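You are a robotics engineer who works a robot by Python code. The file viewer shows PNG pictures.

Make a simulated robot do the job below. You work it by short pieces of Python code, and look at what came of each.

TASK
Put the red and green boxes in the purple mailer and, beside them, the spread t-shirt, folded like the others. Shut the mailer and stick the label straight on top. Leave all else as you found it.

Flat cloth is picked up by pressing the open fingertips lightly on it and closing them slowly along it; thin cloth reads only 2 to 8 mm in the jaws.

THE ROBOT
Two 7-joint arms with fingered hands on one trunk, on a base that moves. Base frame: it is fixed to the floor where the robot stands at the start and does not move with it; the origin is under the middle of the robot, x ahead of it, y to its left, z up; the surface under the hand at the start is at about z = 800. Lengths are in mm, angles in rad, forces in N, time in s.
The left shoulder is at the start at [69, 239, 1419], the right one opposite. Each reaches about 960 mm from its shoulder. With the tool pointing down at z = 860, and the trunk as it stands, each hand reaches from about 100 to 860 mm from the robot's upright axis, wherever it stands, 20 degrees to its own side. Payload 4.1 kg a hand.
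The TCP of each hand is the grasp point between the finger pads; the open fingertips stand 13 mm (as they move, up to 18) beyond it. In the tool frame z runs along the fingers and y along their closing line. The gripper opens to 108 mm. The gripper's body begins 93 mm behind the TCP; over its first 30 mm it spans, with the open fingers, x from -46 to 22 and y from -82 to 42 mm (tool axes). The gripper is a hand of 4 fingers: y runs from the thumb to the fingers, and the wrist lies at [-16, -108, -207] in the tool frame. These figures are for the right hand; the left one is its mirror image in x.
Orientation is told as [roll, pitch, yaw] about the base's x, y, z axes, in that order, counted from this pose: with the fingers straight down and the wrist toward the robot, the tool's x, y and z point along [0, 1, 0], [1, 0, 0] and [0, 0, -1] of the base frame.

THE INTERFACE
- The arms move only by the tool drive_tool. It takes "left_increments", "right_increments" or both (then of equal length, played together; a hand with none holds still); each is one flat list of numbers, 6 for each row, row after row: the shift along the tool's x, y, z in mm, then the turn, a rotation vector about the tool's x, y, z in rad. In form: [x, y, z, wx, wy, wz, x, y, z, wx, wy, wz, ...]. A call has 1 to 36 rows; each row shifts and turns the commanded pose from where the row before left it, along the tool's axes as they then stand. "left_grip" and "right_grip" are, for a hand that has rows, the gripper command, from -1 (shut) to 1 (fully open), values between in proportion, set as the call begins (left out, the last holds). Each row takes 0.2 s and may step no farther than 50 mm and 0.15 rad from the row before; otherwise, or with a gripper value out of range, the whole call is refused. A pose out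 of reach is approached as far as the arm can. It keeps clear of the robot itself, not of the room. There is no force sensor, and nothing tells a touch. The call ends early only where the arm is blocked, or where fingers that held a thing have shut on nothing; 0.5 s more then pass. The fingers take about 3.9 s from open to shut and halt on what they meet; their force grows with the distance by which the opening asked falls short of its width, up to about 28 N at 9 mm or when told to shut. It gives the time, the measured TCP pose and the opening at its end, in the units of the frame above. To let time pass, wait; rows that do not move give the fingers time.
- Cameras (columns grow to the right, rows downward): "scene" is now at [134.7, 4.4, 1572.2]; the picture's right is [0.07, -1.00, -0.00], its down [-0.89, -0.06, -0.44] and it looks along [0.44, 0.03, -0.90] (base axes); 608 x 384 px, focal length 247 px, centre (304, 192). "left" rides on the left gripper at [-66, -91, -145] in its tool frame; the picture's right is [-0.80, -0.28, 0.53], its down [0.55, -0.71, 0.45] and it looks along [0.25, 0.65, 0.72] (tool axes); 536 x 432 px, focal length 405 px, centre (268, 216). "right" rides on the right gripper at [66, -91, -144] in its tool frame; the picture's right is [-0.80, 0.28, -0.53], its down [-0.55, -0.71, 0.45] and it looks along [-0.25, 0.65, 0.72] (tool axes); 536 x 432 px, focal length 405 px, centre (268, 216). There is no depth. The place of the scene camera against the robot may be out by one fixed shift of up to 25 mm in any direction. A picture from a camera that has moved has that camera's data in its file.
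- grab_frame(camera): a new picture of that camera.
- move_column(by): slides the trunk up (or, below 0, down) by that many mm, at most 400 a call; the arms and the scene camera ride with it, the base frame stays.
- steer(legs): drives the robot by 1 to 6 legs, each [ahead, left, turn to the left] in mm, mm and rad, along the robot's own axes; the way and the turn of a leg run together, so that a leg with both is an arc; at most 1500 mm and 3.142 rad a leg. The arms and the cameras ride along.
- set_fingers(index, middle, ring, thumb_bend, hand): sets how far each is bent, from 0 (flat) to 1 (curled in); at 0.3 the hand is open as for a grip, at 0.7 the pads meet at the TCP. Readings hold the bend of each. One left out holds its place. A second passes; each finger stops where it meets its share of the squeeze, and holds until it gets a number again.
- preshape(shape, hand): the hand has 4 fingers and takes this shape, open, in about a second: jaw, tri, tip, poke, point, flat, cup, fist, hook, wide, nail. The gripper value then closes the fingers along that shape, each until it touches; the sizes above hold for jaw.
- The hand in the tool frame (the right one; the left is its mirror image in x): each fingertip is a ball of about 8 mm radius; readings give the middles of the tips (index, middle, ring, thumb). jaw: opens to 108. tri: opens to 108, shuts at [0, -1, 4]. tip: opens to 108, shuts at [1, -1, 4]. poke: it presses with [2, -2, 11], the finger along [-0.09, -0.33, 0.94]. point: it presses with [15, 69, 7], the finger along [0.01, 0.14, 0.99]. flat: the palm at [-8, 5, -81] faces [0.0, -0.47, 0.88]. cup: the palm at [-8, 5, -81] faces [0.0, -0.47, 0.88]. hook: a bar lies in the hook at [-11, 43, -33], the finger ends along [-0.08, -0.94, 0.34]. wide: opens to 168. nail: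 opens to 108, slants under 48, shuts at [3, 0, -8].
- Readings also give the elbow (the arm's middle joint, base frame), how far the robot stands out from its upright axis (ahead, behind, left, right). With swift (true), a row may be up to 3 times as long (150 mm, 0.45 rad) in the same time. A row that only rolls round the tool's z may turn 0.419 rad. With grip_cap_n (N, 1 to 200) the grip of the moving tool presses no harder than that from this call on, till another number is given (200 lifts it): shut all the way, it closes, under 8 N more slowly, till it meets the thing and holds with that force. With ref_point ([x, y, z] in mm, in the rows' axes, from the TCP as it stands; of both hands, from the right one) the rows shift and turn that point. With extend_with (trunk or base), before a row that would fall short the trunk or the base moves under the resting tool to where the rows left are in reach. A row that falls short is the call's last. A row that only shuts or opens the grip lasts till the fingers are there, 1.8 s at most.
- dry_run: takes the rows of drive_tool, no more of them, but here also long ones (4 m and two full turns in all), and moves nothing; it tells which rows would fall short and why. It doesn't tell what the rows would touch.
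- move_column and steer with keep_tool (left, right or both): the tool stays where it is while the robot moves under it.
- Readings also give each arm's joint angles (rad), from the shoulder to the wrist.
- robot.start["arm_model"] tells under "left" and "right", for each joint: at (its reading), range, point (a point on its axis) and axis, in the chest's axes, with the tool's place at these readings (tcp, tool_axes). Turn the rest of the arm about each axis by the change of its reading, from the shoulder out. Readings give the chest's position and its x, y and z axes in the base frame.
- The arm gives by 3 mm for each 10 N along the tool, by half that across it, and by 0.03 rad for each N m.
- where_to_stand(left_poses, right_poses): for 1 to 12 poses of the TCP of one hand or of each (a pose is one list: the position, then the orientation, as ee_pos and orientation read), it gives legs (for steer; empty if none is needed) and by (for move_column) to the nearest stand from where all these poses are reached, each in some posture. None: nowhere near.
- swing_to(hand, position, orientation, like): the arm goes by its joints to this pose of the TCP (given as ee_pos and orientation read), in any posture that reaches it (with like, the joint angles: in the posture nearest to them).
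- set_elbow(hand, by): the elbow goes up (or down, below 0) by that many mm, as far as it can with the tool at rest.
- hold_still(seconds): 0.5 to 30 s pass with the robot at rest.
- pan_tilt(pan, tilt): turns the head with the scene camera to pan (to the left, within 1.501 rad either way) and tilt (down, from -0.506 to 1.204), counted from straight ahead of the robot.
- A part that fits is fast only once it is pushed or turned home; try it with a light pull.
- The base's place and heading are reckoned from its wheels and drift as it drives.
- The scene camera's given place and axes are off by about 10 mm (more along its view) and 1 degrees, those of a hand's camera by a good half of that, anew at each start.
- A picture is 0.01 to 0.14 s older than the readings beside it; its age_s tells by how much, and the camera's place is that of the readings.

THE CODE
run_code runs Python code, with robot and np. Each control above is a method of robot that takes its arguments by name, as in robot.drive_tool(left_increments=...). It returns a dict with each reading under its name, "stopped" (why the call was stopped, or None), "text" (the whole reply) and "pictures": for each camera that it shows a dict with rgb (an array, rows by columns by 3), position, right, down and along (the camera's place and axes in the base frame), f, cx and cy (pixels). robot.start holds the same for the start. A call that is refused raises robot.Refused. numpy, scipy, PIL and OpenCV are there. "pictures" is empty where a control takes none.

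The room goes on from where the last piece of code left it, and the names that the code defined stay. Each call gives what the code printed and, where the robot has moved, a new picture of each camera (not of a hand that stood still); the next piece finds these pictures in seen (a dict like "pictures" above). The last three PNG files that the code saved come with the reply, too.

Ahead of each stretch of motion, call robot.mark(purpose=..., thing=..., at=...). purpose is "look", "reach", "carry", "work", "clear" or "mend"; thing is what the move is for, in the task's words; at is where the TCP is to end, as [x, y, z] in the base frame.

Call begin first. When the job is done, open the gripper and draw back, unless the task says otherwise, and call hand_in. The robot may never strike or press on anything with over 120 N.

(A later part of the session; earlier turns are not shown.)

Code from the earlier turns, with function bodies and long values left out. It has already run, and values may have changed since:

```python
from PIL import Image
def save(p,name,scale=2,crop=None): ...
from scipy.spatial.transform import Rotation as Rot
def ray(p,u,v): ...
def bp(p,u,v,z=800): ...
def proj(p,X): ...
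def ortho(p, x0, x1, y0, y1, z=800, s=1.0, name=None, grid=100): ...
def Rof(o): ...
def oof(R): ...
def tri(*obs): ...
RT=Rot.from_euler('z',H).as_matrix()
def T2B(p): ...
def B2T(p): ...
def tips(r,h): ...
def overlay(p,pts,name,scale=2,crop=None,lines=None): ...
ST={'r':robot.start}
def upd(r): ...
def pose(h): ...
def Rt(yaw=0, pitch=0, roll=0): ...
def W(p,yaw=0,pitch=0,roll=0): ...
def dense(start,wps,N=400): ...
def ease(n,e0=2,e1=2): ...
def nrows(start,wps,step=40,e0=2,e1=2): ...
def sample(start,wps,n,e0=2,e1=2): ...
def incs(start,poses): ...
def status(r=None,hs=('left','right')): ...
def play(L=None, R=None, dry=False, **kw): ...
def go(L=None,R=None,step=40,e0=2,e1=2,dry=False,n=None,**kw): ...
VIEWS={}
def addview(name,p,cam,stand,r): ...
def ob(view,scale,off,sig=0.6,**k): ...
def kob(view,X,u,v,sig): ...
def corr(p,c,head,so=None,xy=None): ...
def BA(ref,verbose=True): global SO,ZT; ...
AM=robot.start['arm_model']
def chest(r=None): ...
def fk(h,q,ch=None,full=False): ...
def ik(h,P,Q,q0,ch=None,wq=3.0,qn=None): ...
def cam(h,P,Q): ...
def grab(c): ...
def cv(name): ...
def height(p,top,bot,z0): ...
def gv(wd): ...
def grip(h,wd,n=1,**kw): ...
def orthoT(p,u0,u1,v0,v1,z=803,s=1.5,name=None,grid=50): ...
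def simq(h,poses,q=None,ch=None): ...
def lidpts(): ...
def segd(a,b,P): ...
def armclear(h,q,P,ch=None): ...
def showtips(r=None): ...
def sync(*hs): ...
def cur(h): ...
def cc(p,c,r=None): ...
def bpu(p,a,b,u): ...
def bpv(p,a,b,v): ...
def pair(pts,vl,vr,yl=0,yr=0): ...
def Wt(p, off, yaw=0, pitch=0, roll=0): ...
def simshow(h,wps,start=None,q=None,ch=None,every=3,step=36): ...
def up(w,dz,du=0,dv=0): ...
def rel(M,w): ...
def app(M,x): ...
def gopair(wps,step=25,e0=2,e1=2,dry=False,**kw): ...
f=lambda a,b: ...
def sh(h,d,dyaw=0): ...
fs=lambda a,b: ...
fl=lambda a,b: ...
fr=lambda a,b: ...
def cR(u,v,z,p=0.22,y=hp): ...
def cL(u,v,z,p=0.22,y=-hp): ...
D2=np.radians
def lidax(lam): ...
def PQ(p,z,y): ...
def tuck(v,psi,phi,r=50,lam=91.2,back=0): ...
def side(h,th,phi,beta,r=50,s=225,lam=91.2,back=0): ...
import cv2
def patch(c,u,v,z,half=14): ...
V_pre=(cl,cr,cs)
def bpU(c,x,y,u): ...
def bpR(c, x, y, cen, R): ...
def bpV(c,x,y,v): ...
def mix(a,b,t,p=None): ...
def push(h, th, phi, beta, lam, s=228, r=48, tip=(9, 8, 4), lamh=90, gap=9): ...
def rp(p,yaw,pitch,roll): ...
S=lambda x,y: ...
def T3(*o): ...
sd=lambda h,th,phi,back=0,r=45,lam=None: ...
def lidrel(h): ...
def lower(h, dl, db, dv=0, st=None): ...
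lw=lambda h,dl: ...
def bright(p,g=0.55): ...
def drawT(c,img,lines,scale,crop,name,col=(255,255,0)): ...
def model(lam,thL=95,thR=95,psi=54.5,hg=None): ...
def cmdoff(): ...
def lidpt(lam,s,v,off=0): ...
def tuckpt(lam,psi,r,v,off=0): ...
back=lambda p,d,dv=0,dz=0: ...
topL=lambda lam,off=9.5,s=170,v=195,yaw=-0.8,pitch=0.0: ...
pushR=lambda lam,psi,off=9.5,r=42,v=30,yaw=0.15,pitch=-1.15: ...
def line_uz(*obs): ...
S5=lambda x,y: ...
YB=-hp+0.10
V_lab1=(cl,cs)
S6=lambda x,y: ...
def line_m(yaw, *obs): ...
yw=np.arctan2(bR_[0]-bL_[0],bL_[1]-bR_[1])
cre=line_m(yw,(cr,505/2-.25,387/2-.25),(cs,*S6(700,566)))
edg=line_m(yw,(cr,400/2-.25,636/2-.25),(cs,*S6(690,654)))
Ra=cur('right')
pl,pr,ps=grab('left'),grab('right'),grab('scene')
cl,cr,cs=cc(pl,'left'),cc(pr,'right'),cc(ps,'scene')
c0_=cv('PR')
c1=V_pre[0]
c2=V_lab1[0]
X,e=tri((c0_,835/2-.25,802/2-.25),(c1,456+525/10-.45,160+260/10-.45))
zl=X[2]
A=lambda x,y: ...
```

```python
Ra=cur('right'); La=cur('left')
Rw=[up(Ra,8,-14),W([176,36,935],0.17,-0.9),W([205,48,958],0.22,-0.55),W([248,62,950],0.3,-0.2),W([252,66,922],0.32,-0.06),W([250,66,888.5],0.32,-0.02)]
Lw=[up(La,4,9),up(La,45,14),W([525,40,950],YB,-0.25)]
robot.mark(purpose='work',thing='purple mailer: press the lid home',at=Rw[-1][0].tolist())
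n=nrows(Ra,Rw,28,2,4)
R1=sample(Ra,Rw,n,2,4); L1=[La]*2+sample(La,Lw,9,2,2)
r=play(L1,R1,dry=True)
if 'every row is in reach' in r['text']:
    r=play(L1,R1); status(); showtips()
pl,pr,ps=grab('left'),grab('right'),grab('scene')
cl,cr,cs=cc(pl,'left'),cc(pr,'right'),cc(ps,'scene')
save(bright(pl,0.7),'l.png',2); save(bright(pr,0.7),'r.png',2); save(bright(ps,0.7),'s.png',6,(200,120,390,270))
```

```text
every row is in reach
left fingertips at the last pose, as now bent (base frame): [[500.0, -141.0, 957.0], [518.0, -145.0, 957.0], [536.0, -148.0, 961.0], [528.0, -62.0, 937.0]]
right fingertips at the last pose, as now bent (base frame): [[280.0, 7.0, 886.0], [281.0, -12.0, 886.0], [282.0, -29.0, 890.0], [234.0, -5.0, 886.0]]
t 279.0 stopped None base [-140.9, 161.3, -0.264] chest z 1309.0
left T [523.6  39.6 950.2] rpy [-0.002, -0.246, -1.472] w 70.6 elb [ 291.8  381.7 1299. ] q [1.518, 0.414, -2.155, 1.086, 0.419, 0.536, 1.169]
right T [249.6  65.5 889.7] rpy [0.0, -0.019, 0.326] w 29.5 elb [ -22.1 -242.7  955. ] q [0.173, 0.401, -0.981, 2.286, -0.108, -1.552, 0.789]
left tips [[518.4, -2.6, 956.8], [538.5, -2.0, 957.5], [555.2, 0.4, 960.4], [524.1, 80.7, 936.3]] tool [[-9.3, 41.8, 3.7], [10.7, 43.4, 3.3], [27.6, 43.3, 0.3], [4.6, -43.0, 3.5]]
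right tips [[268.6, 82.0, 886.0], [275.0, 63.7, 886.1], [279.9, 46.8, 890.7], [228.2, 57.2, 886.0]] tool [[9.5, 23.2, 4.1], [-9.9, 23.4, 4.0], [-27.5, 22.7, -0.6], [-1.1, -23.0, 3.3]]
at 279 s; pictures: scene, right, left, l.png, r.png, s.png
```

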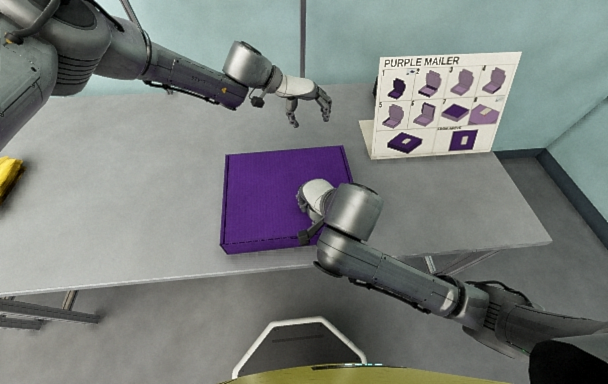

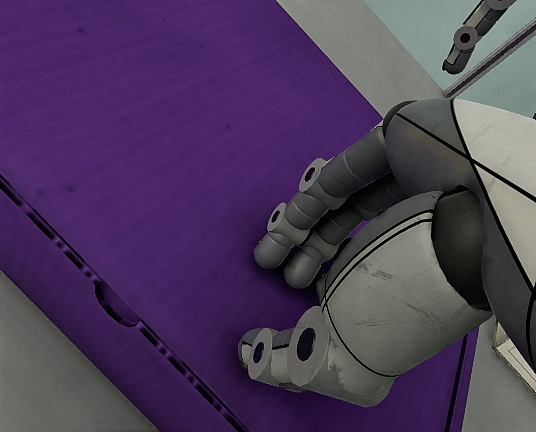

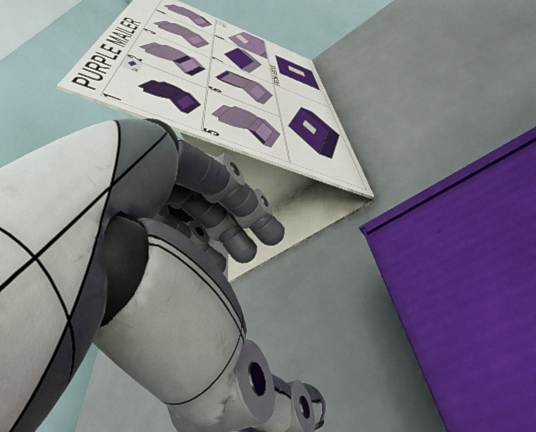

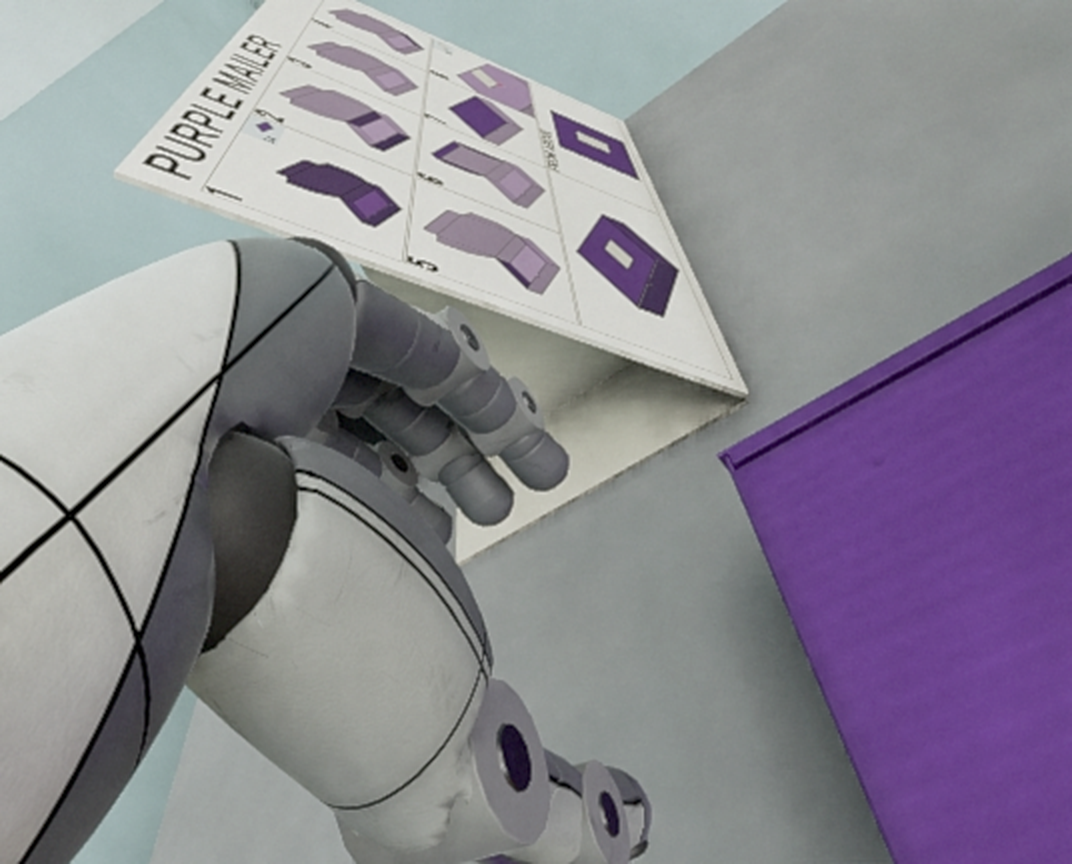

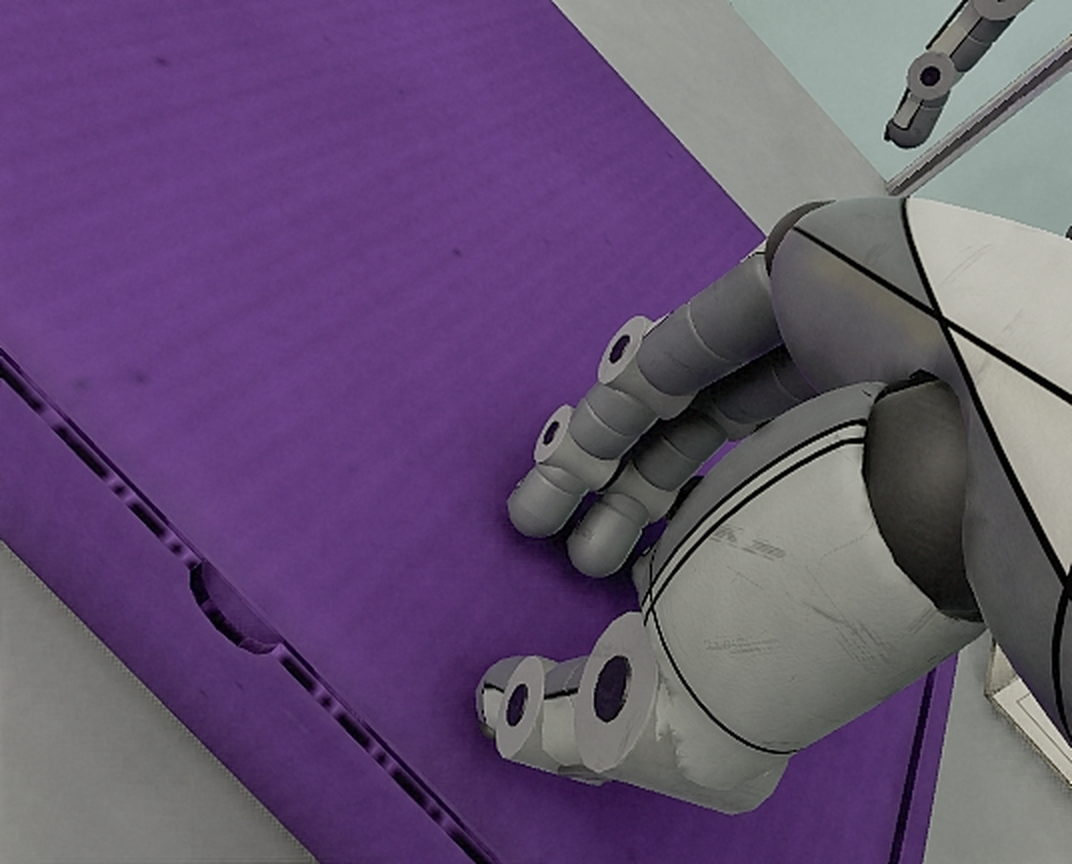

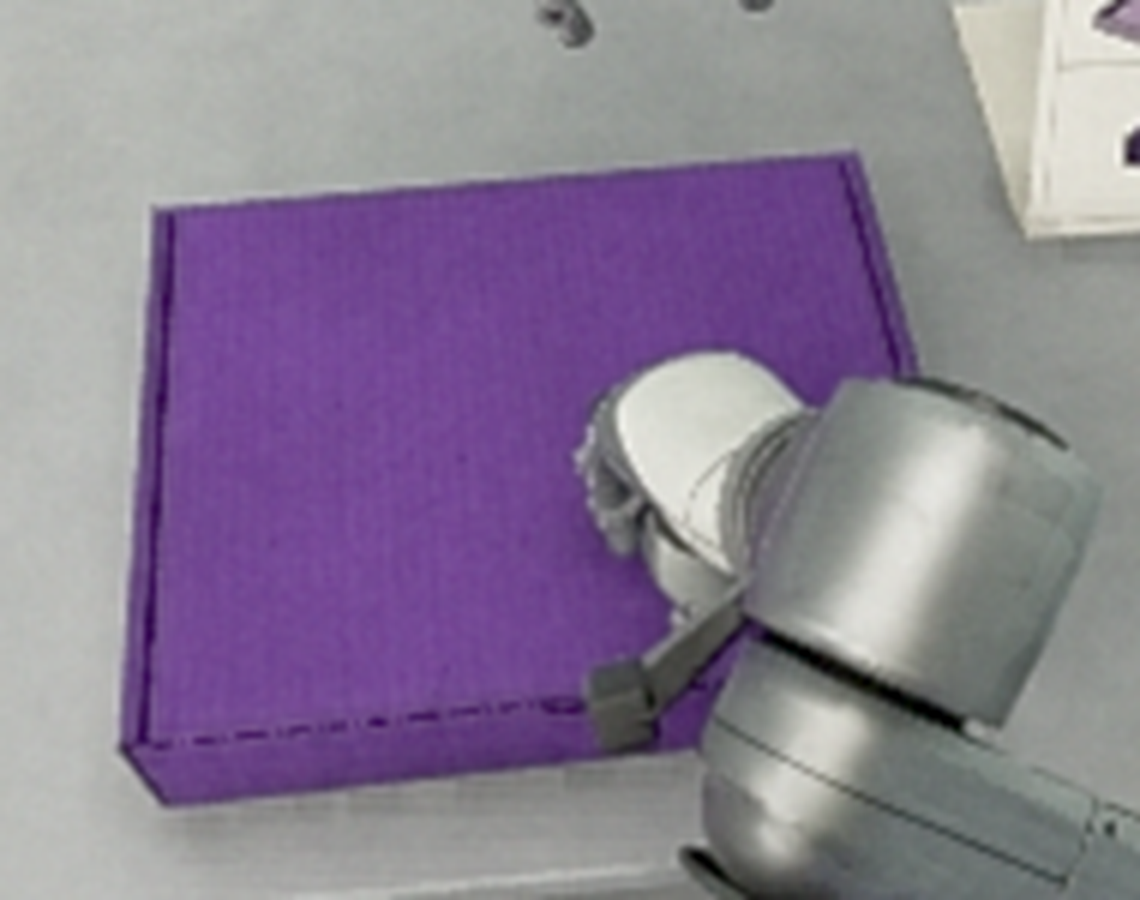

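```python
c0,C0=chest(); bx,by,bh=ST['r']['robot x, y, heading']
Rb=Rot.from_euler('z',bh).as_matrix(); cloc=Rb.T@(c0-[bx,by,0]); Cloc=Rb.T@C0; print(cloc,np.round(Cloc,3))
def standch(ub,vb,th,z):
    R=Rot.from_euler('z',th-0.27).as_matrix(); p=T2B([ub,vb,0])+R@np.array([cloc[0],cloc[1],z]); return (p,R@Cloc)
def G(p,yaw=-80,tilt=33,roll=0): return W(p,D2(yaw),-D2(90-tilt),D2(roll))
lo,hi=np.array(AM['left']['range']).T
def margin(q): return float(np.min(np.minimum(q-lo,hi-q)))
qL0=np.array(ST['r']['left_joint angles']); qR0=np.array(ST['r']['right_joint angles'])
res=[]
for ub in (-50,):
  for vb in (-40,40,120):
    for th in (0,-0.25,-0.5):
      for z in (1309,1220):
        ch=standch(ub,vb,th,z); q=qL0; o=[]
        for p in (G([680,-120,930],-80,45),G([722,-298,868]),G([640,-50,990],-80,40),G([450,100,980],-80,40),G([300,130,900],-80,40)):
            q,e=ik('left',*p,q,ch,wq=2.0); o.append((round(e),round(margin(q),2),round(q[3],2),int(fk('left',q,ch,True)[2][3][2])))
        print(ub,vb,th,z,o[1],o[3],o[4])
```

```text
[   3.3    0.2 1309. ] [[ 1.  0.  0.]
 [-0.  1. -0.]
 [-0.  0.  1.]]
-50 -40 0 1309 (85, 0.15, np.float64(0.36), 1122) (0, 0.05, np.float64(1.96), 1344) (0, 0.05, np.float64(2.08), 1268)
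-50 -40 0 1220 (49, 0.13, np.float64(0.37), 1066) (0, 0.05, np.float64(2.13), 1321) (0, 0.05, np.float64(2.3), 1249)
-50 -40 -0.25 1309 (40, 0.21, np.float64(0.37), 1107) (0, 0.05, np.float64(2.08), 1349) (0, 0.05, np.float64(2.14), 1271)
-50 -40 -0.25 1220 (3, 0.34, np.float64(0.38), 1049) (0, 0.05, np.float64(2.24), 1315) (0, 0.05, np.float64(2.35), 1260)
-50 -40 -0.5 1309 (1, 0.36, np.float64(0.4), 1089) (0, 0.38, np.float64(2.14), 1352) (0, 0.31, np.float64(2.14), 1270)
-50 -40 -0.5 1220 (0, 1.02, np.float64(1.05), 1063) (0, 0.21, np.float64(2.3), 1327) (0, 0.15, np.float64(2.36), 1271)
-50 40 0 1309 (111, 0.17, np.float64(0.37), 1130) (0, 0.05, np.float64(2.03), 1348) (0, 0.05, np.float64(2.18), 1253)
-50 40 0 1220 (76, 0.19, np.float64(0.37), 1073) (0, 0.05, np.float64(2.2), 1334) (0, 0.05, np.float64(2.41), 1238)
-50 40 -0.25 1309 (64, 0.29, np.float64(0.37), 1116) (0, 0.05, np.float64(2.17), 1346) (0, 0.05, np.float64(2.25), 1248)
-50 40 -0.25 1220 (27, 0.27, np.float64(0.37), 1059) (0, 0.05, np.float64(2.34), 1320) (6, 0.05, np.float64(2.46), 1231)
-50 40 -0.5 1309 (21, 0.33, np.float64(0.37), 1100) (0, 0.05, np.float64(2.25), 1351) (0, 0.06, np.float64(2.28), 1243)
-50 40 -0.5 1220 (0, 0.68, np.float64(0.71), 1022) (0, 0.09, np.float64(2.43), 1283) (0, 0.05, np.float64(2.46), 1193)
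-50 120 0 1309 (144, 0.09, np.float64(0.37), 1139) (0, 0.22, np.float64(2.04), 1331) (0, 0.13, np.float64(2.21), 1236)
-50 120 0 1220 (109, 0.1, np.float64(0.37), 1082) (0, 0.19, np.float64(2.21), 1326) (0, 0.07, np.float64(2.44), 1230)
-50 120 -0.25 1309 (96, 0.32, np.float64(0.37), 1126) (0, 0.18, np.float64(2.2), 1332) (0, 0.13, np.float64(2.3), 1224)
-50 120 -0.25 1220 (59, 0.33, np.float64(0.37), 1069) (0, 0.05, np.float64(2.37), 1333) (21, 0.05, np.float64(2.46), 1203)
-50 120 -0.5 1309 (49, 0.33, np.float64(0.37), 1110) (0, 0.14, np.float64(2.31), 1337) (0, 0.13, np.float64(2.36), 1216)
-50 120 -0.5 1220 (11, 0.33, np.float64(0.37), 1053) (7, 0.05, np.float64(2.46), 1315) (35, 0.05, np.float64(2.46), 1186)
at 279 s; pictures: none, as the robot has not moved
```

```python
c=V_pre[2]
save(bright(c['rgb'] if False else {'rgb':c['rgb']},0.7),'s.png',3,(200,220,560,384))
for nm,x,y in (('foot near',818,585),('foot far',950,528),('upright',845,552)):
    print(nm,B2T(bp(c,x/2,y/2,15)))
for nm,x,y in (('base fl',545,648),('base fr',640,638),('base r',722,712),('base l',478,740)):
    print(nm,[B2T(bp(c,x/2,y/2,z)) for z in (200,300)])
for ub,vb,th,z in ((-45,-90,-0.55,1309),(-35,-60,-0.6,1309),(-40,-60,-0.5,1270),(-30,-100,-0.45,1309),(-20,-60,-0.5,1309)):
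    ch=standch(ub,vb,th,z); q=qL0; o=[]
    for p in (G([680,-120,930],-80,45),G([722,-298,868]),G([640,-50,990],-80,40),G([450,100,980],-80,40),G([300,130,900],-80,40)):
        q,e=ik('left',*p,q,ch,wq=2.0); o.append((round(e),round(margin(q),2),float(round(q[3],2)),B2T(fk('left',q,ch,True)[2][3]).round().tolist()))
    qr,e=ik('right',*W([400,95,890],0.6,-0.1),qR0,ch,wq=2.0)
    print(ub,vb,th,z,o[1],o[4],'R',round(e),qr.round(2))
```

```text
foot near [ 199.5 -544.2   15. ]
foot far [  326.8 -1012.7    15. ]
upright [ 284.6 -657.    15. ]
base fl [array([ 90.9, 241. , 200. ]), array([ 81.9, 231.8, 300. ])]
base fr [array([ 91.6,   9.8, 200. ]), array([ 82.6,  17.8, 300. ])]
base r [array([ -75. , -157.6,  200. ]), array([ -71.7, -137.2,  300. ])]
base l [array([-76.3, 392.6, 200. ]), array([-72.9, 372.2, 300. ])]
-45 -90 -0.55 1309 (0, 0.8, 0.84, [483.0, 70.0, 1121.0]) (0, 0.45, 2.03, [363.0, 390.0, 1280.0]) R 0 [ 0.6 -0.3 -1.5  1.5  0.1 -1.2  0.7]
-35 -60 -0.6 1309 (0, 0.78, 0.95, [508.0, 86.0, 1133.0]) (0, 0.4, 2.1, [397.0, 397.0, 1268.0]) R 0 [ 0.5 -0.3 -1.4  1.6  0.1 -1.2  0.5]
-40 -60 -0.5 1270 (0, 0.91, 0.95, [487.0, 112.0, 1095.0]) (0, 0.3, 2.21, [341.0, 443.0, 1275.0]) R 0 [ 0.5 -0.3 -1.4  1.7  0.1 -1.4  0.6]
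-30 -100 -0.45 1309 (0, 0.75, 0.78, [472.0, 76.0, 1106.0]) (0, 0.48, 2.04, [327.0, 419.0, 1283.0]) R 0 [ 0.5 -0.3 -1.4  1.5 -0.  -1.3  0.6]
-20 -60 -0.5 1309 (0, 0.84, 0.87, [491.0, 102.0, 1107.0]) (0, 0.38, 2.13, [356.0, 443.0, 1272.0]) R 0 [ 0.4 -0.2 -1.4  1.6 -0.  -1.3  0.6]
at 279 s; pictures: s.png
```

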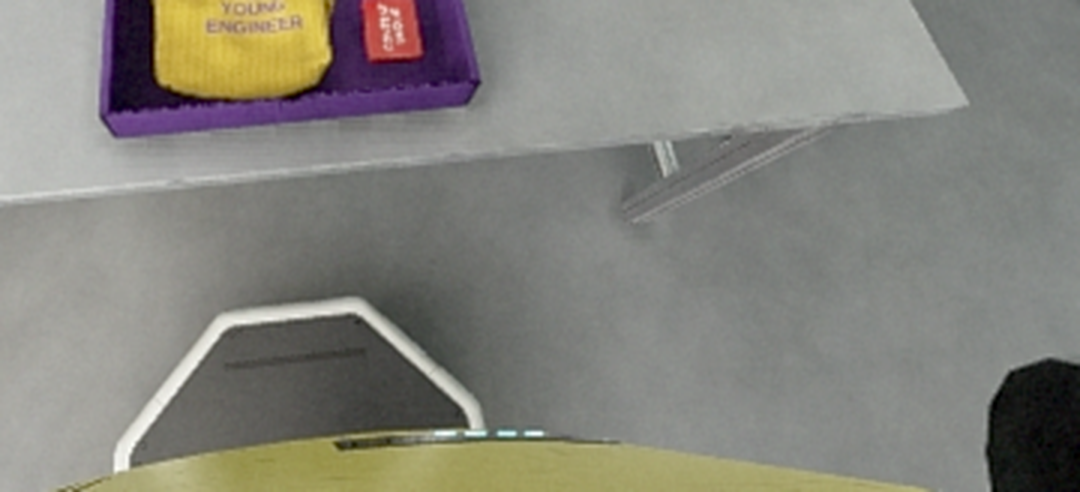

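```python
Ra=cur('right')
r=go(None,[up(Ra,-4)],n=2,e0=0,e1=1); status(); showtips()
pr0=cc(grab('right'),'right')
robot.mark(purpose='clear',thing='purple mailer',at=up(Ra,70,0,-20)[0].tolist())
r=go(None,[up(Ra,25),up(Ra,70,0,-20)],n=4,e0=1,e1=1); status()
pl,pr,ps=grab('left'),grab('right'),grab('scene')
cl,cr,cs=cc(pl,'left'),cc(pr,'right'),cc(ps,'scene')
save(bright(pr0,0.7),'r0.png',2); save(bright(pr,0.7),'r.png',2); save(bright(ps,0.7),'s.png',6,(200,120,390,270))
```

```text
t 279.7 stopped None base [-140.9, 161.3, -0.264] chest z 1309.0
left T [524.   39.4 950.1] rpy [-0.002, -0.246, -1.472] w 70.6 elb [ 292.1  380.7 1298. ] q [1.518, 0.412, -2.155, 1.082, 0.419, 0.539, 1.171]
right T [249.7  65.6 886.5] rpy [0.0, -0.017, 0.326] w 30.2 elb [ -23.  -242.9  955. ] q [0.169, 0.401, -0.981, 2.279, -0.11, -1.543, 0.789]
left tips [[518.8, -2.8, 956.7], [538.9, -2.3, 957.4], [555.6, 0.2, 960.3], [524.5, 80.5, 936.2]] tool [[-9.3, 41.8, 3.7], [10.7, 43.4, 3.3], [27.6, 43.3, 0.3], [4.6, -43.0, 3.5]]
right tips [[268.7, 82.0, 882.8], [275.1, 63.7, 882.9], [280.0, 46.8, 887.5], [228.3, 57.2, 882.8]] tool [[9.5, 23.2, 4.1], [-9.9, 23.4, 4.0], [-27.5, 22.7, -0.6], [-1.1, -23.0, 3.3]]
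t 280.9 stopped None base [-140.9, 161.3, -0.264] chest z 1308.9
left T [524.1  39.1 950.1] rpy [-0.002, -0.246, -1.472] w 70.6 elb [ 291.8  381.7 1298. ] q [1.52, 0.412, -2.155, 1.084, 0.419, 0.538, 1.171]
right T [250.   45.7 958.6] rpy [0.0, -0.019, 0.326] w 30.2 elb [   7.9 -238.5  962. ] q [0.244, 0.393, -0.895, 2.456, -0.009, -1.766, 0.75]
at 281 s; pictures: scene, right, r0.png, r.png, s.png
```

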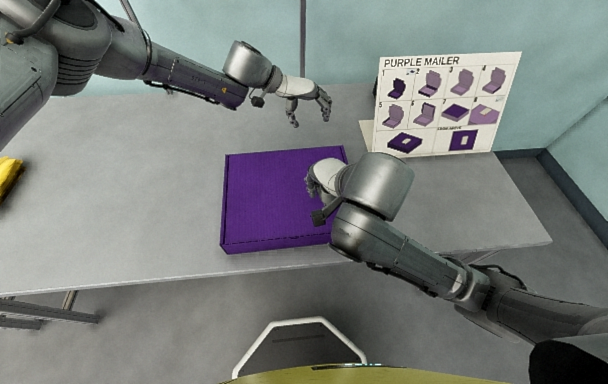

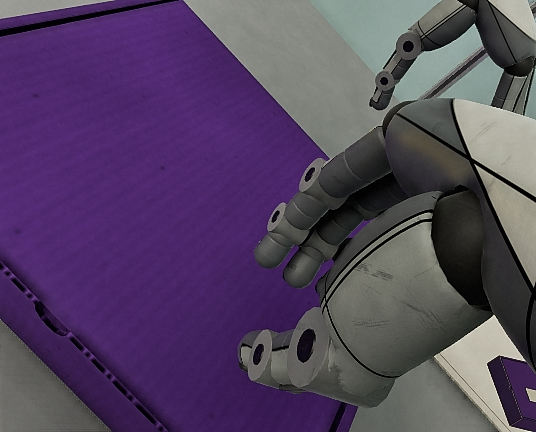

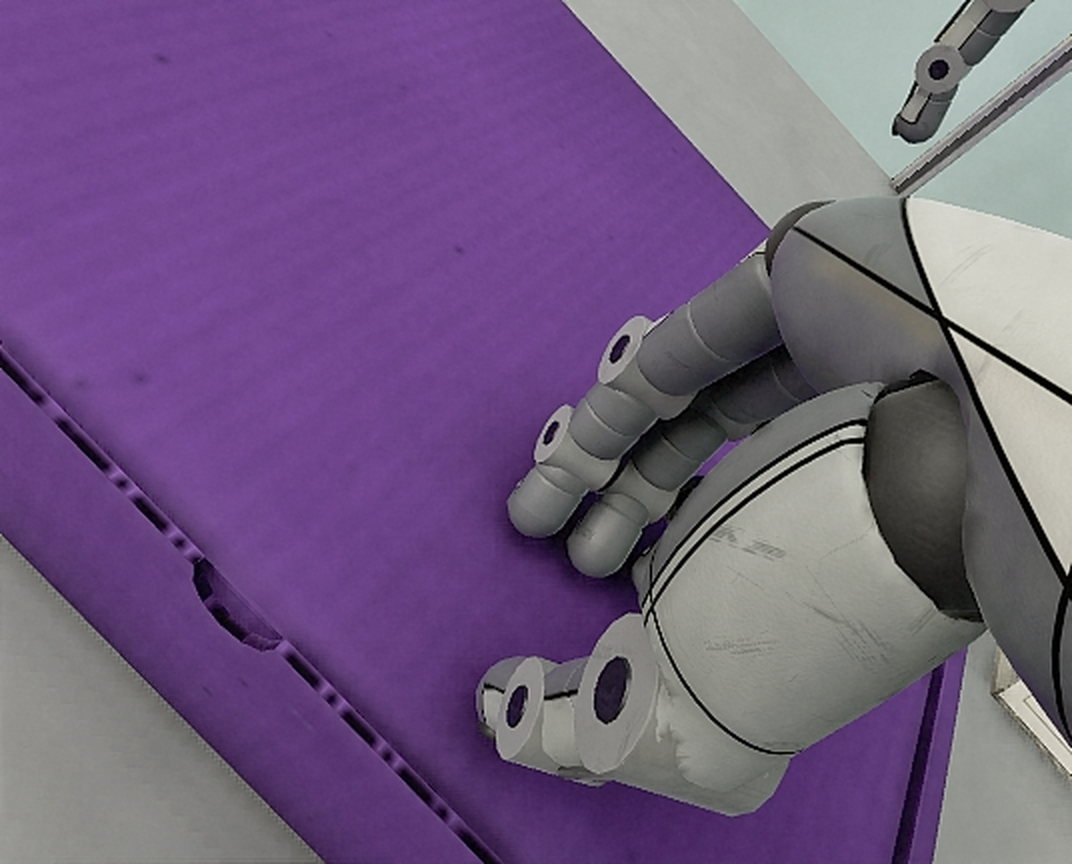

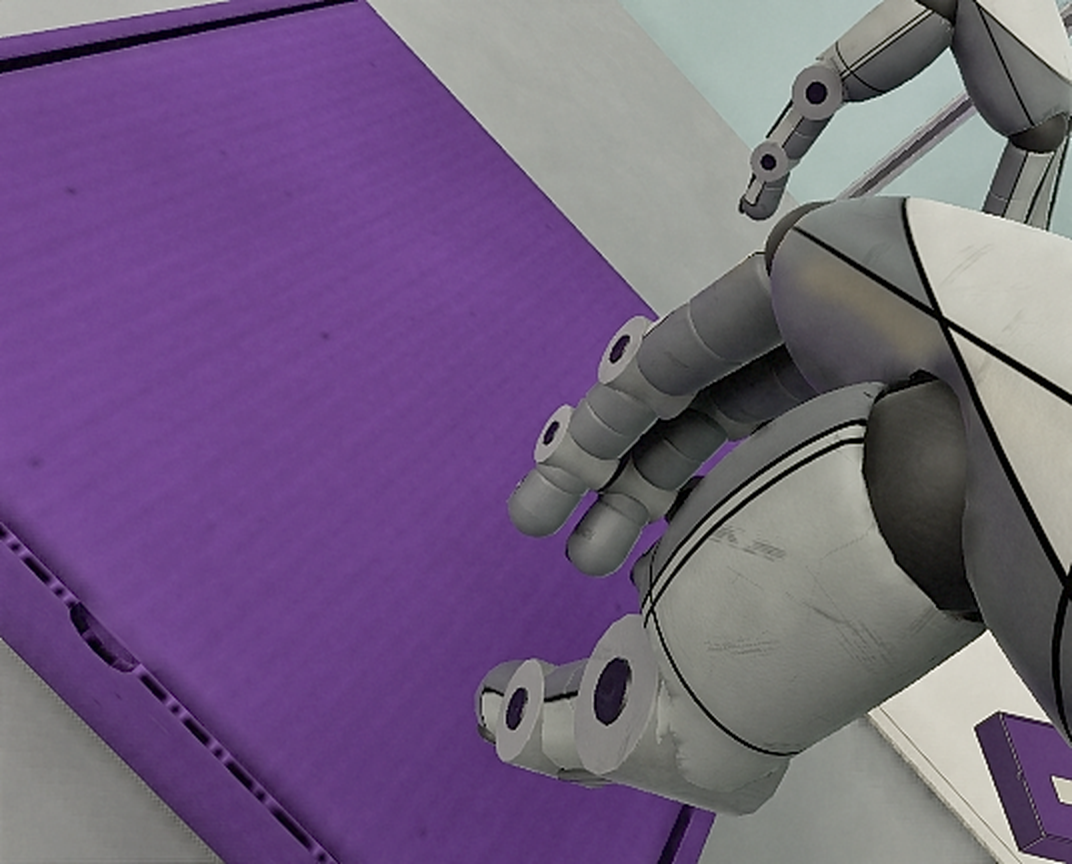

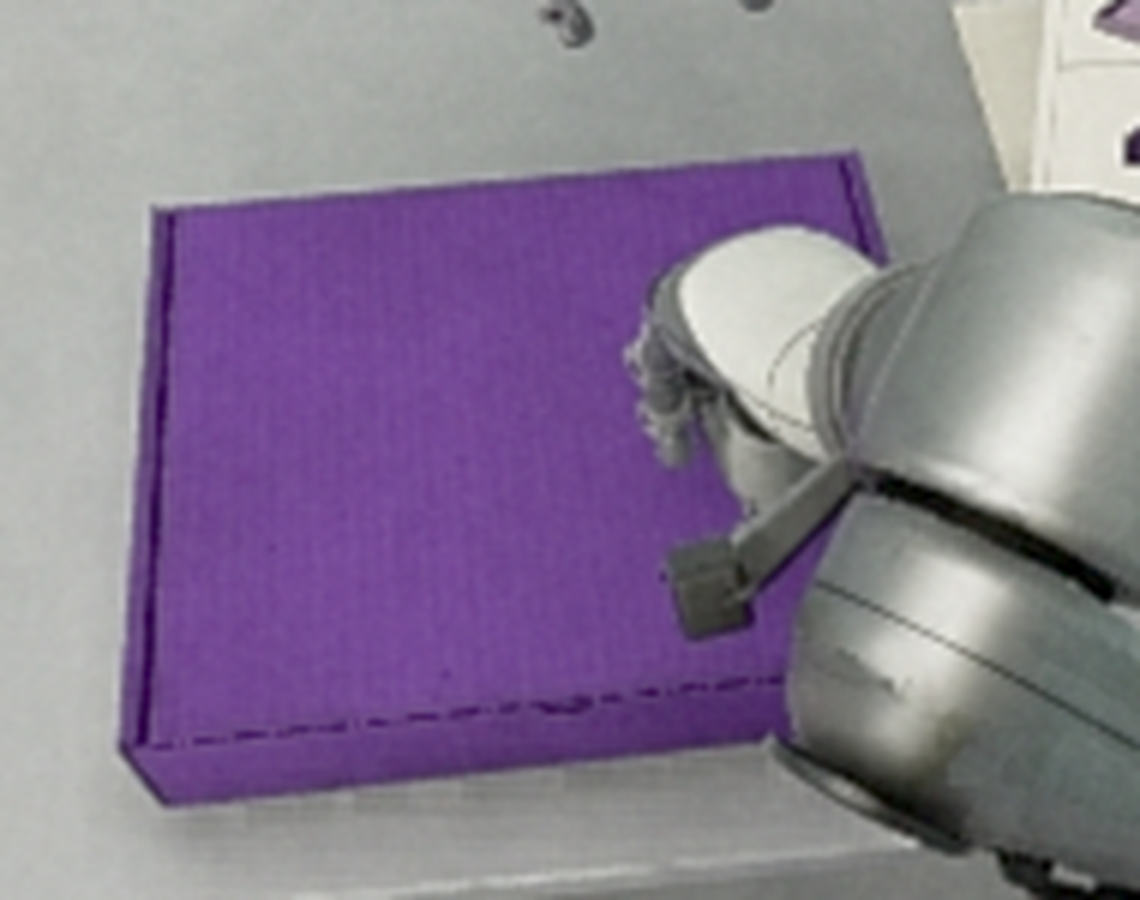

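```python
V_shut=(cl,cr,cs)
def leg(ub,vb,th):
    bx,by,bh=ST['r']['robot x, y, heading']; d=T2B([ub,vb,0])[:2]-[bx,by]; ph=(th-0.27)-bh
    a=bh+ph/2; R=np.array([[np.cos(a),np.sin(a)],[-np.sin(a),np.cos(a)]]); k=1 if abs(ph)<1e-6 else (ph/2)/np.sin(ph/2)
    v=R@d*k; return [float(v[0]),float(v[1]),float(ph)]
lg=leg(-42,-80,-0.55); print(lg)
robot.mark(purpose='reach',thing='label',at=T2B([722,-298,868]).tolist())
r=upd(robot.steer(legs=[lg],keep_tool='left')); print(r['stopped']); sync(); status(); print(B2T([*r['robot x, y, heading'][:2],0]),r['robot x, y, heading'][2]+0.27)
o=cmdoff()
```

```text
[187.35340723827724, -155.84104415328525, -0.556]
None
t 286.4 stopped None base [-63.5, -64.4, -0.816] chest z 1308.9
left T [522.5  45.3 950.4] rpy [0.0, -0.248, -1.465] w 70.6 elb [ 373.8  388.8 1371. ] q [0.511, 1.782, -1.457, 2.149, 0.518, 0.271, 0.48]
right T [ 285.5 -363.3  959.2] rpy [-0.002, -0.019, -0.224] w 30.2 elb [ -68.7 -482.8  962. ] q [0.246, 0.393, -0.894, 2.452, -0.005, -1.766, 0.75]
[-44. -79.   0.] -0.5459999999999999
left internal - tracked [-0.1 -1.7 -0. ]
right internal - tracked [-0.7 -1.2  0.5]
at 286 s; pictures: scene, right, left
```

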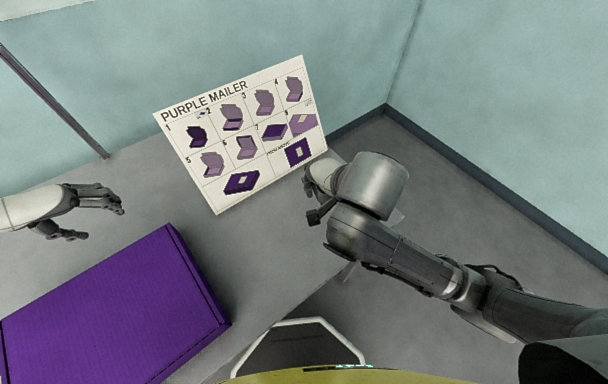

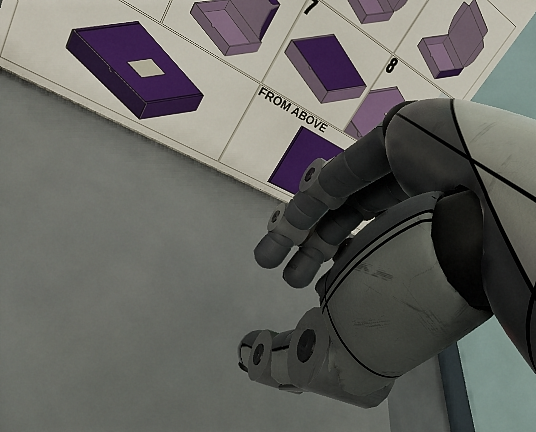

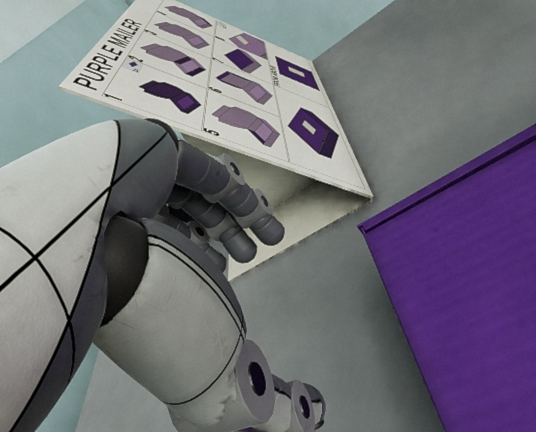

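```python
pl,pr,ps=grab('left'),grab('right'),grab('scene')
cl,cr,cs=cc(pl,'left'),cc(pr,'right'),cc(ps,'scene')
print('card FL now',B2T(bp(cl,372,198,803)),'before',B2T(bp(V_shut[0],374,197.5,803)),'scene',B2T(bp(cs,217,215,803)))
print('mailer BR now',B2T(bp(cl,358,227,875)),'before',B2T(bp(V_shut[0],360,228,875)),'scene',B2T(bp(cs,168,223,875)))
LAB=np.array([[708,-284,868],[712,-364,868],[832,-370,868],[828,-284,868],[708,-284,868]])
ims=[]
for p,yaw,tilt in (([690,-90,965],-68,72),([720,-120,950],-68,62),([700,-170,930],-70,60),([715,-200,905],-78,45)):
    P,Q=G(p,yaw,tilt); 
    D=Q@pose('left')[1].T; c=dict(cl); c.update(position=P+D@(cl['position']-pose('left')[0]),right=D@cl['right'],down=D@cl['down'],along=D@cl['along'])
    im=pl['rgb'].copy(); uv=proj(c,LAB@RT.T); cv2.polylines(im,[uv.astype(np.int32)],True,(255,0,0),2); ims.append(im); print(B2T(c['position']))
Image.fromarray(np.vstack([np.hstack(ims[:2]),np.hstack(ims[2:])])).save('o.png')
```

```text
card FL now [ 489.5 -165.   803. ] before [ 487.1 -169.1  803. ] scene [ 489.9 -159.1  803. ]
mailer BR now [494.1 -57.2 875. ] before [493.4 -60.7 875. ] scene [495.2 -50.6 875. ]
[ 576.3    9.4 1081.8]
[ 599.5   -3.7 1041.6]
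[ 582.5  -46.6 1016.2]
[612.3 -44.9 947.9]
at 286 s; pictures: o.png
```

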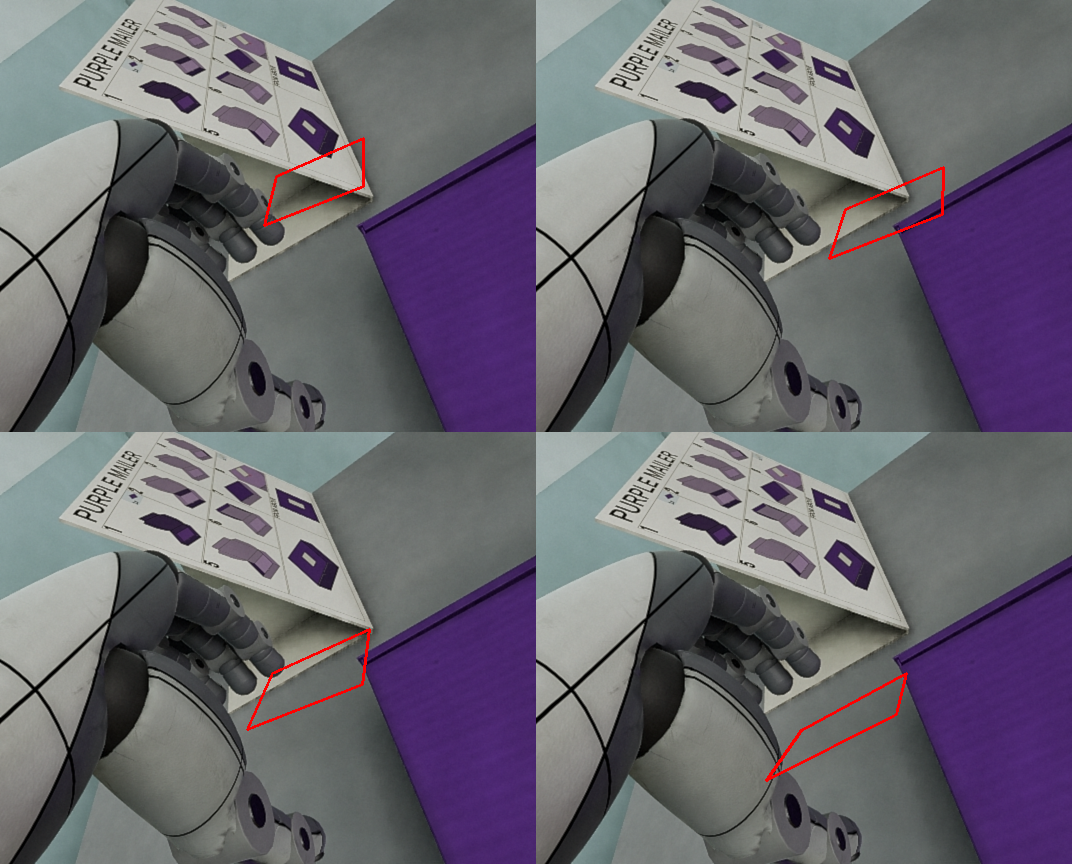

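```python
r=upd(robot.pan_tilt(pan=0.62,tilt=1.05))
Lw=[G([625,-15,958],-76,70),G([720,-120,950],-68,62)]
simshow('left',Lw,every=3)
r=go(Lw,None,step=40,dry=True)
if 'every row is in reach' in r['text']:
    r=go(Lw,None,step=40,left_grip=gv(38)); status(); showtips()
pl,pr,ps=grab('left'),grab('right'),grab('scene')
cl,cr,cs=cc(pl,'left'),cc(pr,'right'),cc(ps,'scene'); V_lab3=cl
save(bright(pl,0.6),'l.png',4,(220,100,490,330)); save(ps,'s.png',2)
```

```text
l [532.8  40.9 951.6] e 0.0 q [0.54, 1.76, -1.46, 2.12, 0.51, 0.27, 0.52] elb [ 379.7  389.3 1363.6] wr [ 530.2  199.  1124.3]
l [608.7  -2.3 957.7] e 0.0 q [0.63, 1.63, -1.43, 1.96, 0.56, 0.25, 0.61] elb [ 409.7  368.3 1328.5] wr [ 587.5  166.8 1118.3]
l [679.4 -67.3 955.8] e 0.0 q [0.64, 1.44, -1.29, 1.8, 0.66, 0.18, 0.6] elb [ 440.8  333.4 1271.5] wr [ 636.7  112.3 1099.9]
l [ 720. -120.  950.] e 0.0 q [0.63, 1.27, -1.17, 1.67, 0.69, 0.1, 0.57] elb [ 457.   298.5 1222.5] wr [ 662.9   64.8 1081.9]
every row is in reach
left fingertips at the last pose, as now bent (base frame): [[657.0, -349.0, 966.0], [676.0, -348.0, 966.0], [693.0, -344.0, 970.0], [662.0, -272.0, 927.0]]
t 290.8 stopped None base [-63.5, -64.3, -0.816] chest z 1308.9
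left T [ 719.8 -122.   949.7] rpy [-0.004, -0.487, -1.184] w 38.5 elb [ 454.   297.9 1223. ] q [0.618, 1.274, -1.157, 1.679, 0.663, 0.099, 0.59]
right T [ 286.  -363.7  958.9] rpy [-0.002, -0.019, -0.224] w 30.2 elb [ -69.  -481.9  962. ] q [0.244, 0.393, -0.895, 2.454, -0.007, -1.766, 0.75]
left tips [[722.1, -148.8, 958.8], [738.1, -141.8, 958.2], [755.0, -134.8, 961.9], [713.2, -99.9, 934.3]] tool [[-8.0, 26.9, 4.0], [9.5, 26.3, 4.3], [27.7, 27.9, 0.9], [2.2, -27.5, 2.9]]
right tips [[310.8, -359.6, 955.2], [306.7, -378.6, 955.4], [302.0, -395.5, 960.0], [262.9, -359.1, 954.4]] tool [[9.5, 23.2, 4.1], [-9.9, 23.4, 4.0], [-27.5, 22.7, -0.6], [-0.6, -23.6, 4.1]]
at 291 s; pictures: scene, left, l.png, s.png
```

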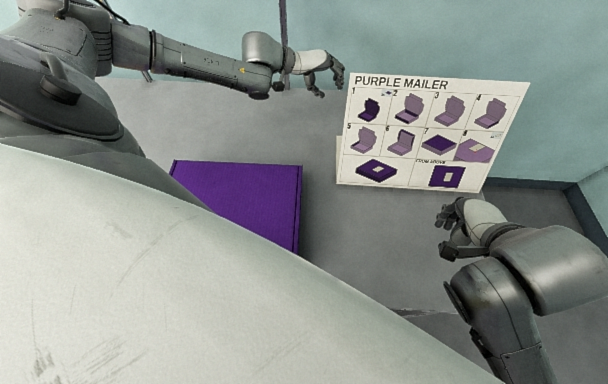

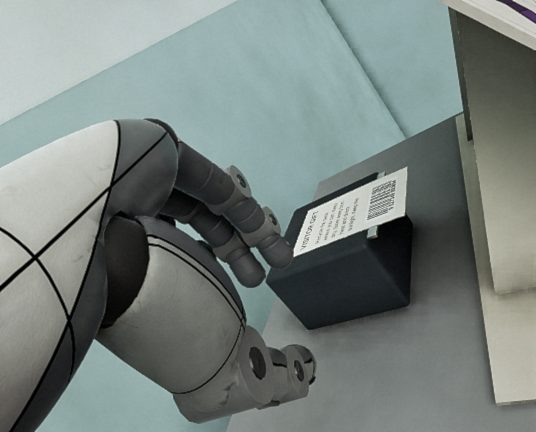

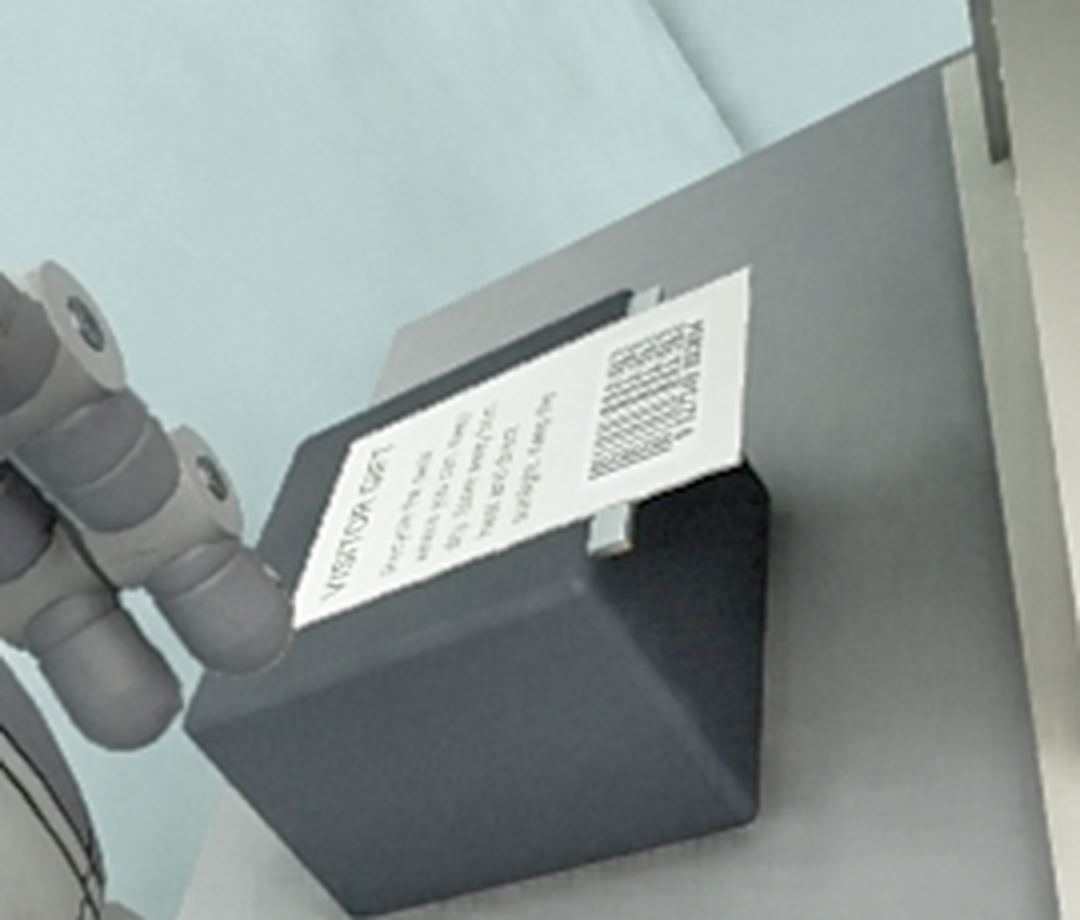

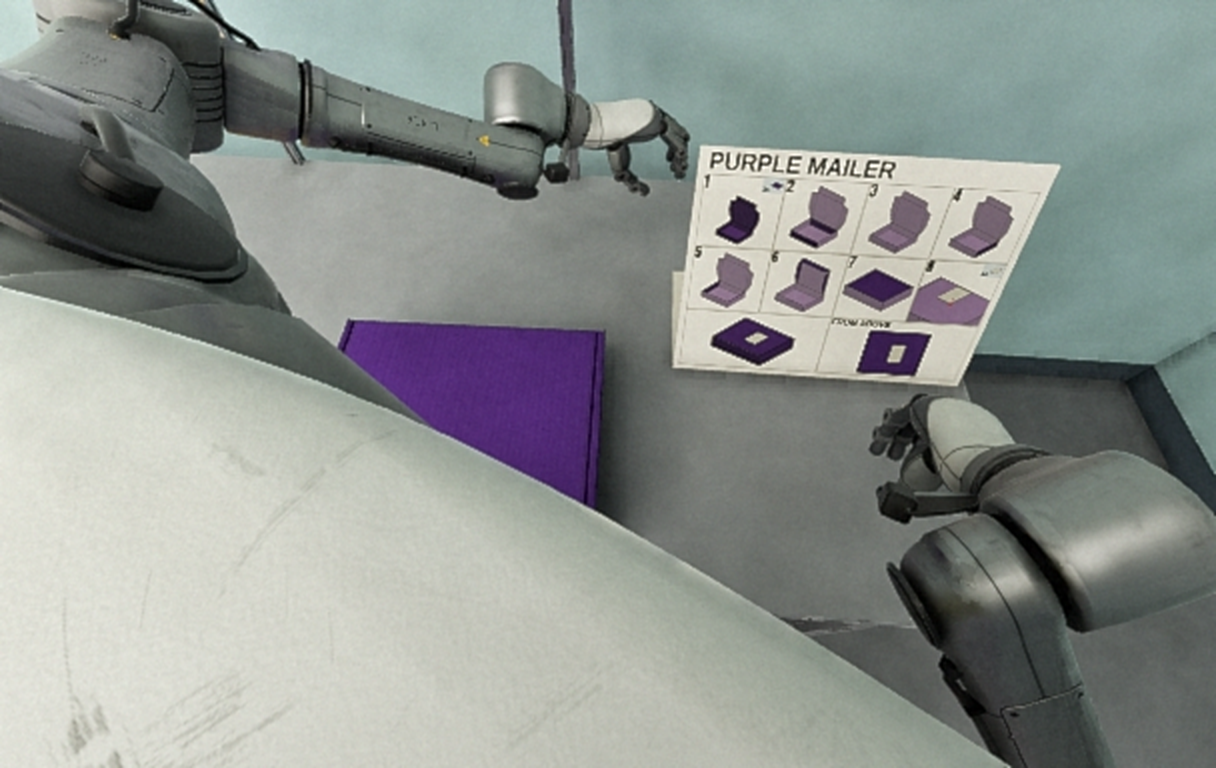

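```python
A3=lambda x,y:(220+x/4-.38,100+y/4-.38)
P3=dict(FR=(749,267),FL=(743,462),BR=(353,441),BL=(296,627))
c2=dict(V_lab1[0]); c2['position']=c2['position']+T2B([2,4.5,0])
for k,p in (('FR',(585,595)),('FL',(537,828)),('BR',(165,938))):
    X,e=tri((cl,*A3(*P3[k])),(c2,*A(*p))); print(k,B2T(X),e)
for z in (860,866,872):
    Q={k:B2T(bp(cl,*A3(*p),z)) for k,p in P3.items()}; print(z,Q,np.linalg.norm(Q['FR']-Q['FL']).round(1),np.linalg.norm(Q['BL']-Q['FL']).round(1))
print('block bottom',B2T(bp(cl,*A3(355,915),801)),B2T(bp(cl,*A3(757,820),801)),'top',B2T(bp(cl,*A3(185,722),866)),B2T(bp(cl,*A3(578,585),866)),'bar',B2T(bp(cl,*A3(632,540),866)),B2T(bp(cl,*A3(662,287),866)))
print('card base back',B2T(bp(cl,494,404,803)),B2T(bp(cl,456,117,803)),'gusset foot',B2T(bp(cl,496,294,803)))
```

```text
FR [ 703.5 -343.2  880.3] [0.5, 0.4]
FL [ 701.7 -268.8  878.7] [0.1, 0.0]
BR [ 810.2 -335.8  885.4] [0.4, 0.3]
860 {'FR': array([ 716.7, -384.7,  860. ]), 'FL': array([ 713.4, -298.8,  860. ]), 'BR': array([ 844.6, -388.8,  860. ]), 'BL': array([ 837.4, -301.4,  860. ])} 86.0 124.1
866 {'FR': array([ 712.8, -372.2,  866. ]), 'FL': array([ 709.6, -289.2,  866. ]), 'BR': array([ 836.5, -376.2,  866. ]), 'BL': array([ 829.6, -291.6,  866. ])} 83.1 120.0
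872 {'FR': array([ 708.9, -359.7,  872. ]), 'FL': array([ 705.8, -279.5,  872. ]), 'BR': array([ 828.4, -363.5,  872. ]), 'BL': array([ 821.7, -281.9,  872. ])} 80.3 115.9
block bottom [ 848.3 -257.9  801. ] [ 739.2 -257.1  801. ] top [ 857.6 -268.6  866. ] [ 745.2 -267.2  866. ] bar [ 733.7 -276.1  866. ] [ 737.5 -382.9  866. ]
card base back [ 679.6 -159.6  803. ] [ 685.1 -581.9  803. ] gusset foot [ 669.4 -244.6  803. ]
at 291 s; pictures: none, as the robot has not moved
```

```python
Lw=[G([714,-180,925],-77,46),G([708,-228,898],-83,33)]
simshow('left',Lw+[G([713,-284,881],-84,30)],every=2)
r=go(Lw,None,step=30,dry=True)
if 'every row is in reach' in r['text']:
    r=go(Lw,None,step=30); status(); showtips()
pl=grab('left'); cl=cc(pl,'left'); V_lab4=cl
save(bright(pl,0.6),'l.png',4,(200,170,470,432))
```

```text
l [ 719.4 -126.7  947.7] e 0.0 q [0.62, 1.25, -1.17, 1.65, 0.66, 0.15, 0.58] elb [ 457.2  295.  1214.6] wr [ 664.4   63.  1073.4]
l [ 716.1 -160.8  933.9] e 0.0 q [0.62, 1.14, -1.19, 1.5, 0.64, 0.38, 0.52] elb [ 461.3  268.8 1180.4] wr [ 673.6   49.9 1026.8]
l [ 710.5 -201.4  912.5] e 0.0 q [0.64, 0.97, -1.25, 1.25, 0.62, 0.69, 0.5] elb [ 464.8  219.  1136.2] wr [686.3  26.1 962.1]
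l [ 709.1 -250.3  890.1] e 0.0 q [0.7, 0.75, -1.33, 0.91, 0.62, 0.97, 0.53] elb [ 463.2  142.1 1095.9] wr [698.6 -17.  906.6]
l [ 713. -284.  881.] e 0.0 q [0.75, 0.61, -1.38, 0.7, 0.64, 1.06, 0.56] elb [ 458.5   89.3 1081.9] wr [704.8 -50.2 890.8]
every row is in reach
left fingertips at the last pose, as now bent (base frame): [[611.0, -427.0, 918.0], [628.0, -430.0, 918.0], [646.0, -430.0, 921.0], [625.0, -399.0, 873.0]]
t 292.8 stopped None base [-63.5, -64.3, -0.816] chest z 1309.8
left T [ 707.7 -230.3  898. ] rpy [0.007, -0.995, -1.456] w 38.9 elb [ 463.9  172.  1112. ] q [0.674, 0.836, -1.319, 1.044, 0.637, 0.915, 0.494]
right T [ 285.9 -363.7  958.9] rpy [-0.002, -0.019, -0.224] w 30.2 elb [ -69.  -481.9  963. ] q [0.244, 0.393, -0.897, 2.452, -0.01, -1.765, 0.75]
left tips [[701.8, -249.1, 918.4], [719.2, -246.9, 917.8], [737.0, -242.8, 921.0], [708.4, -217.6, 873.4]] tool [[-8.0, 26.9, 4.0], [9.5, 26.3, 4.3], [27.7, 27.9, 0.9], [2.2, -27.5, 2.9]]
right tips [[310.7, -359.6, 955.2], [306.6, -378.6, 955.4], [301.9, -395.6, 960.0], [262.8, -359.1, 954.4]] tool [[9.5, 23.2, 4.1], [-9.9, 23.4, 4.0], [-27.5, 22.7, -0.6], [-0.6, -23.6, 4.1]]
at 293 s; pictures: scene, left, l.png
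```

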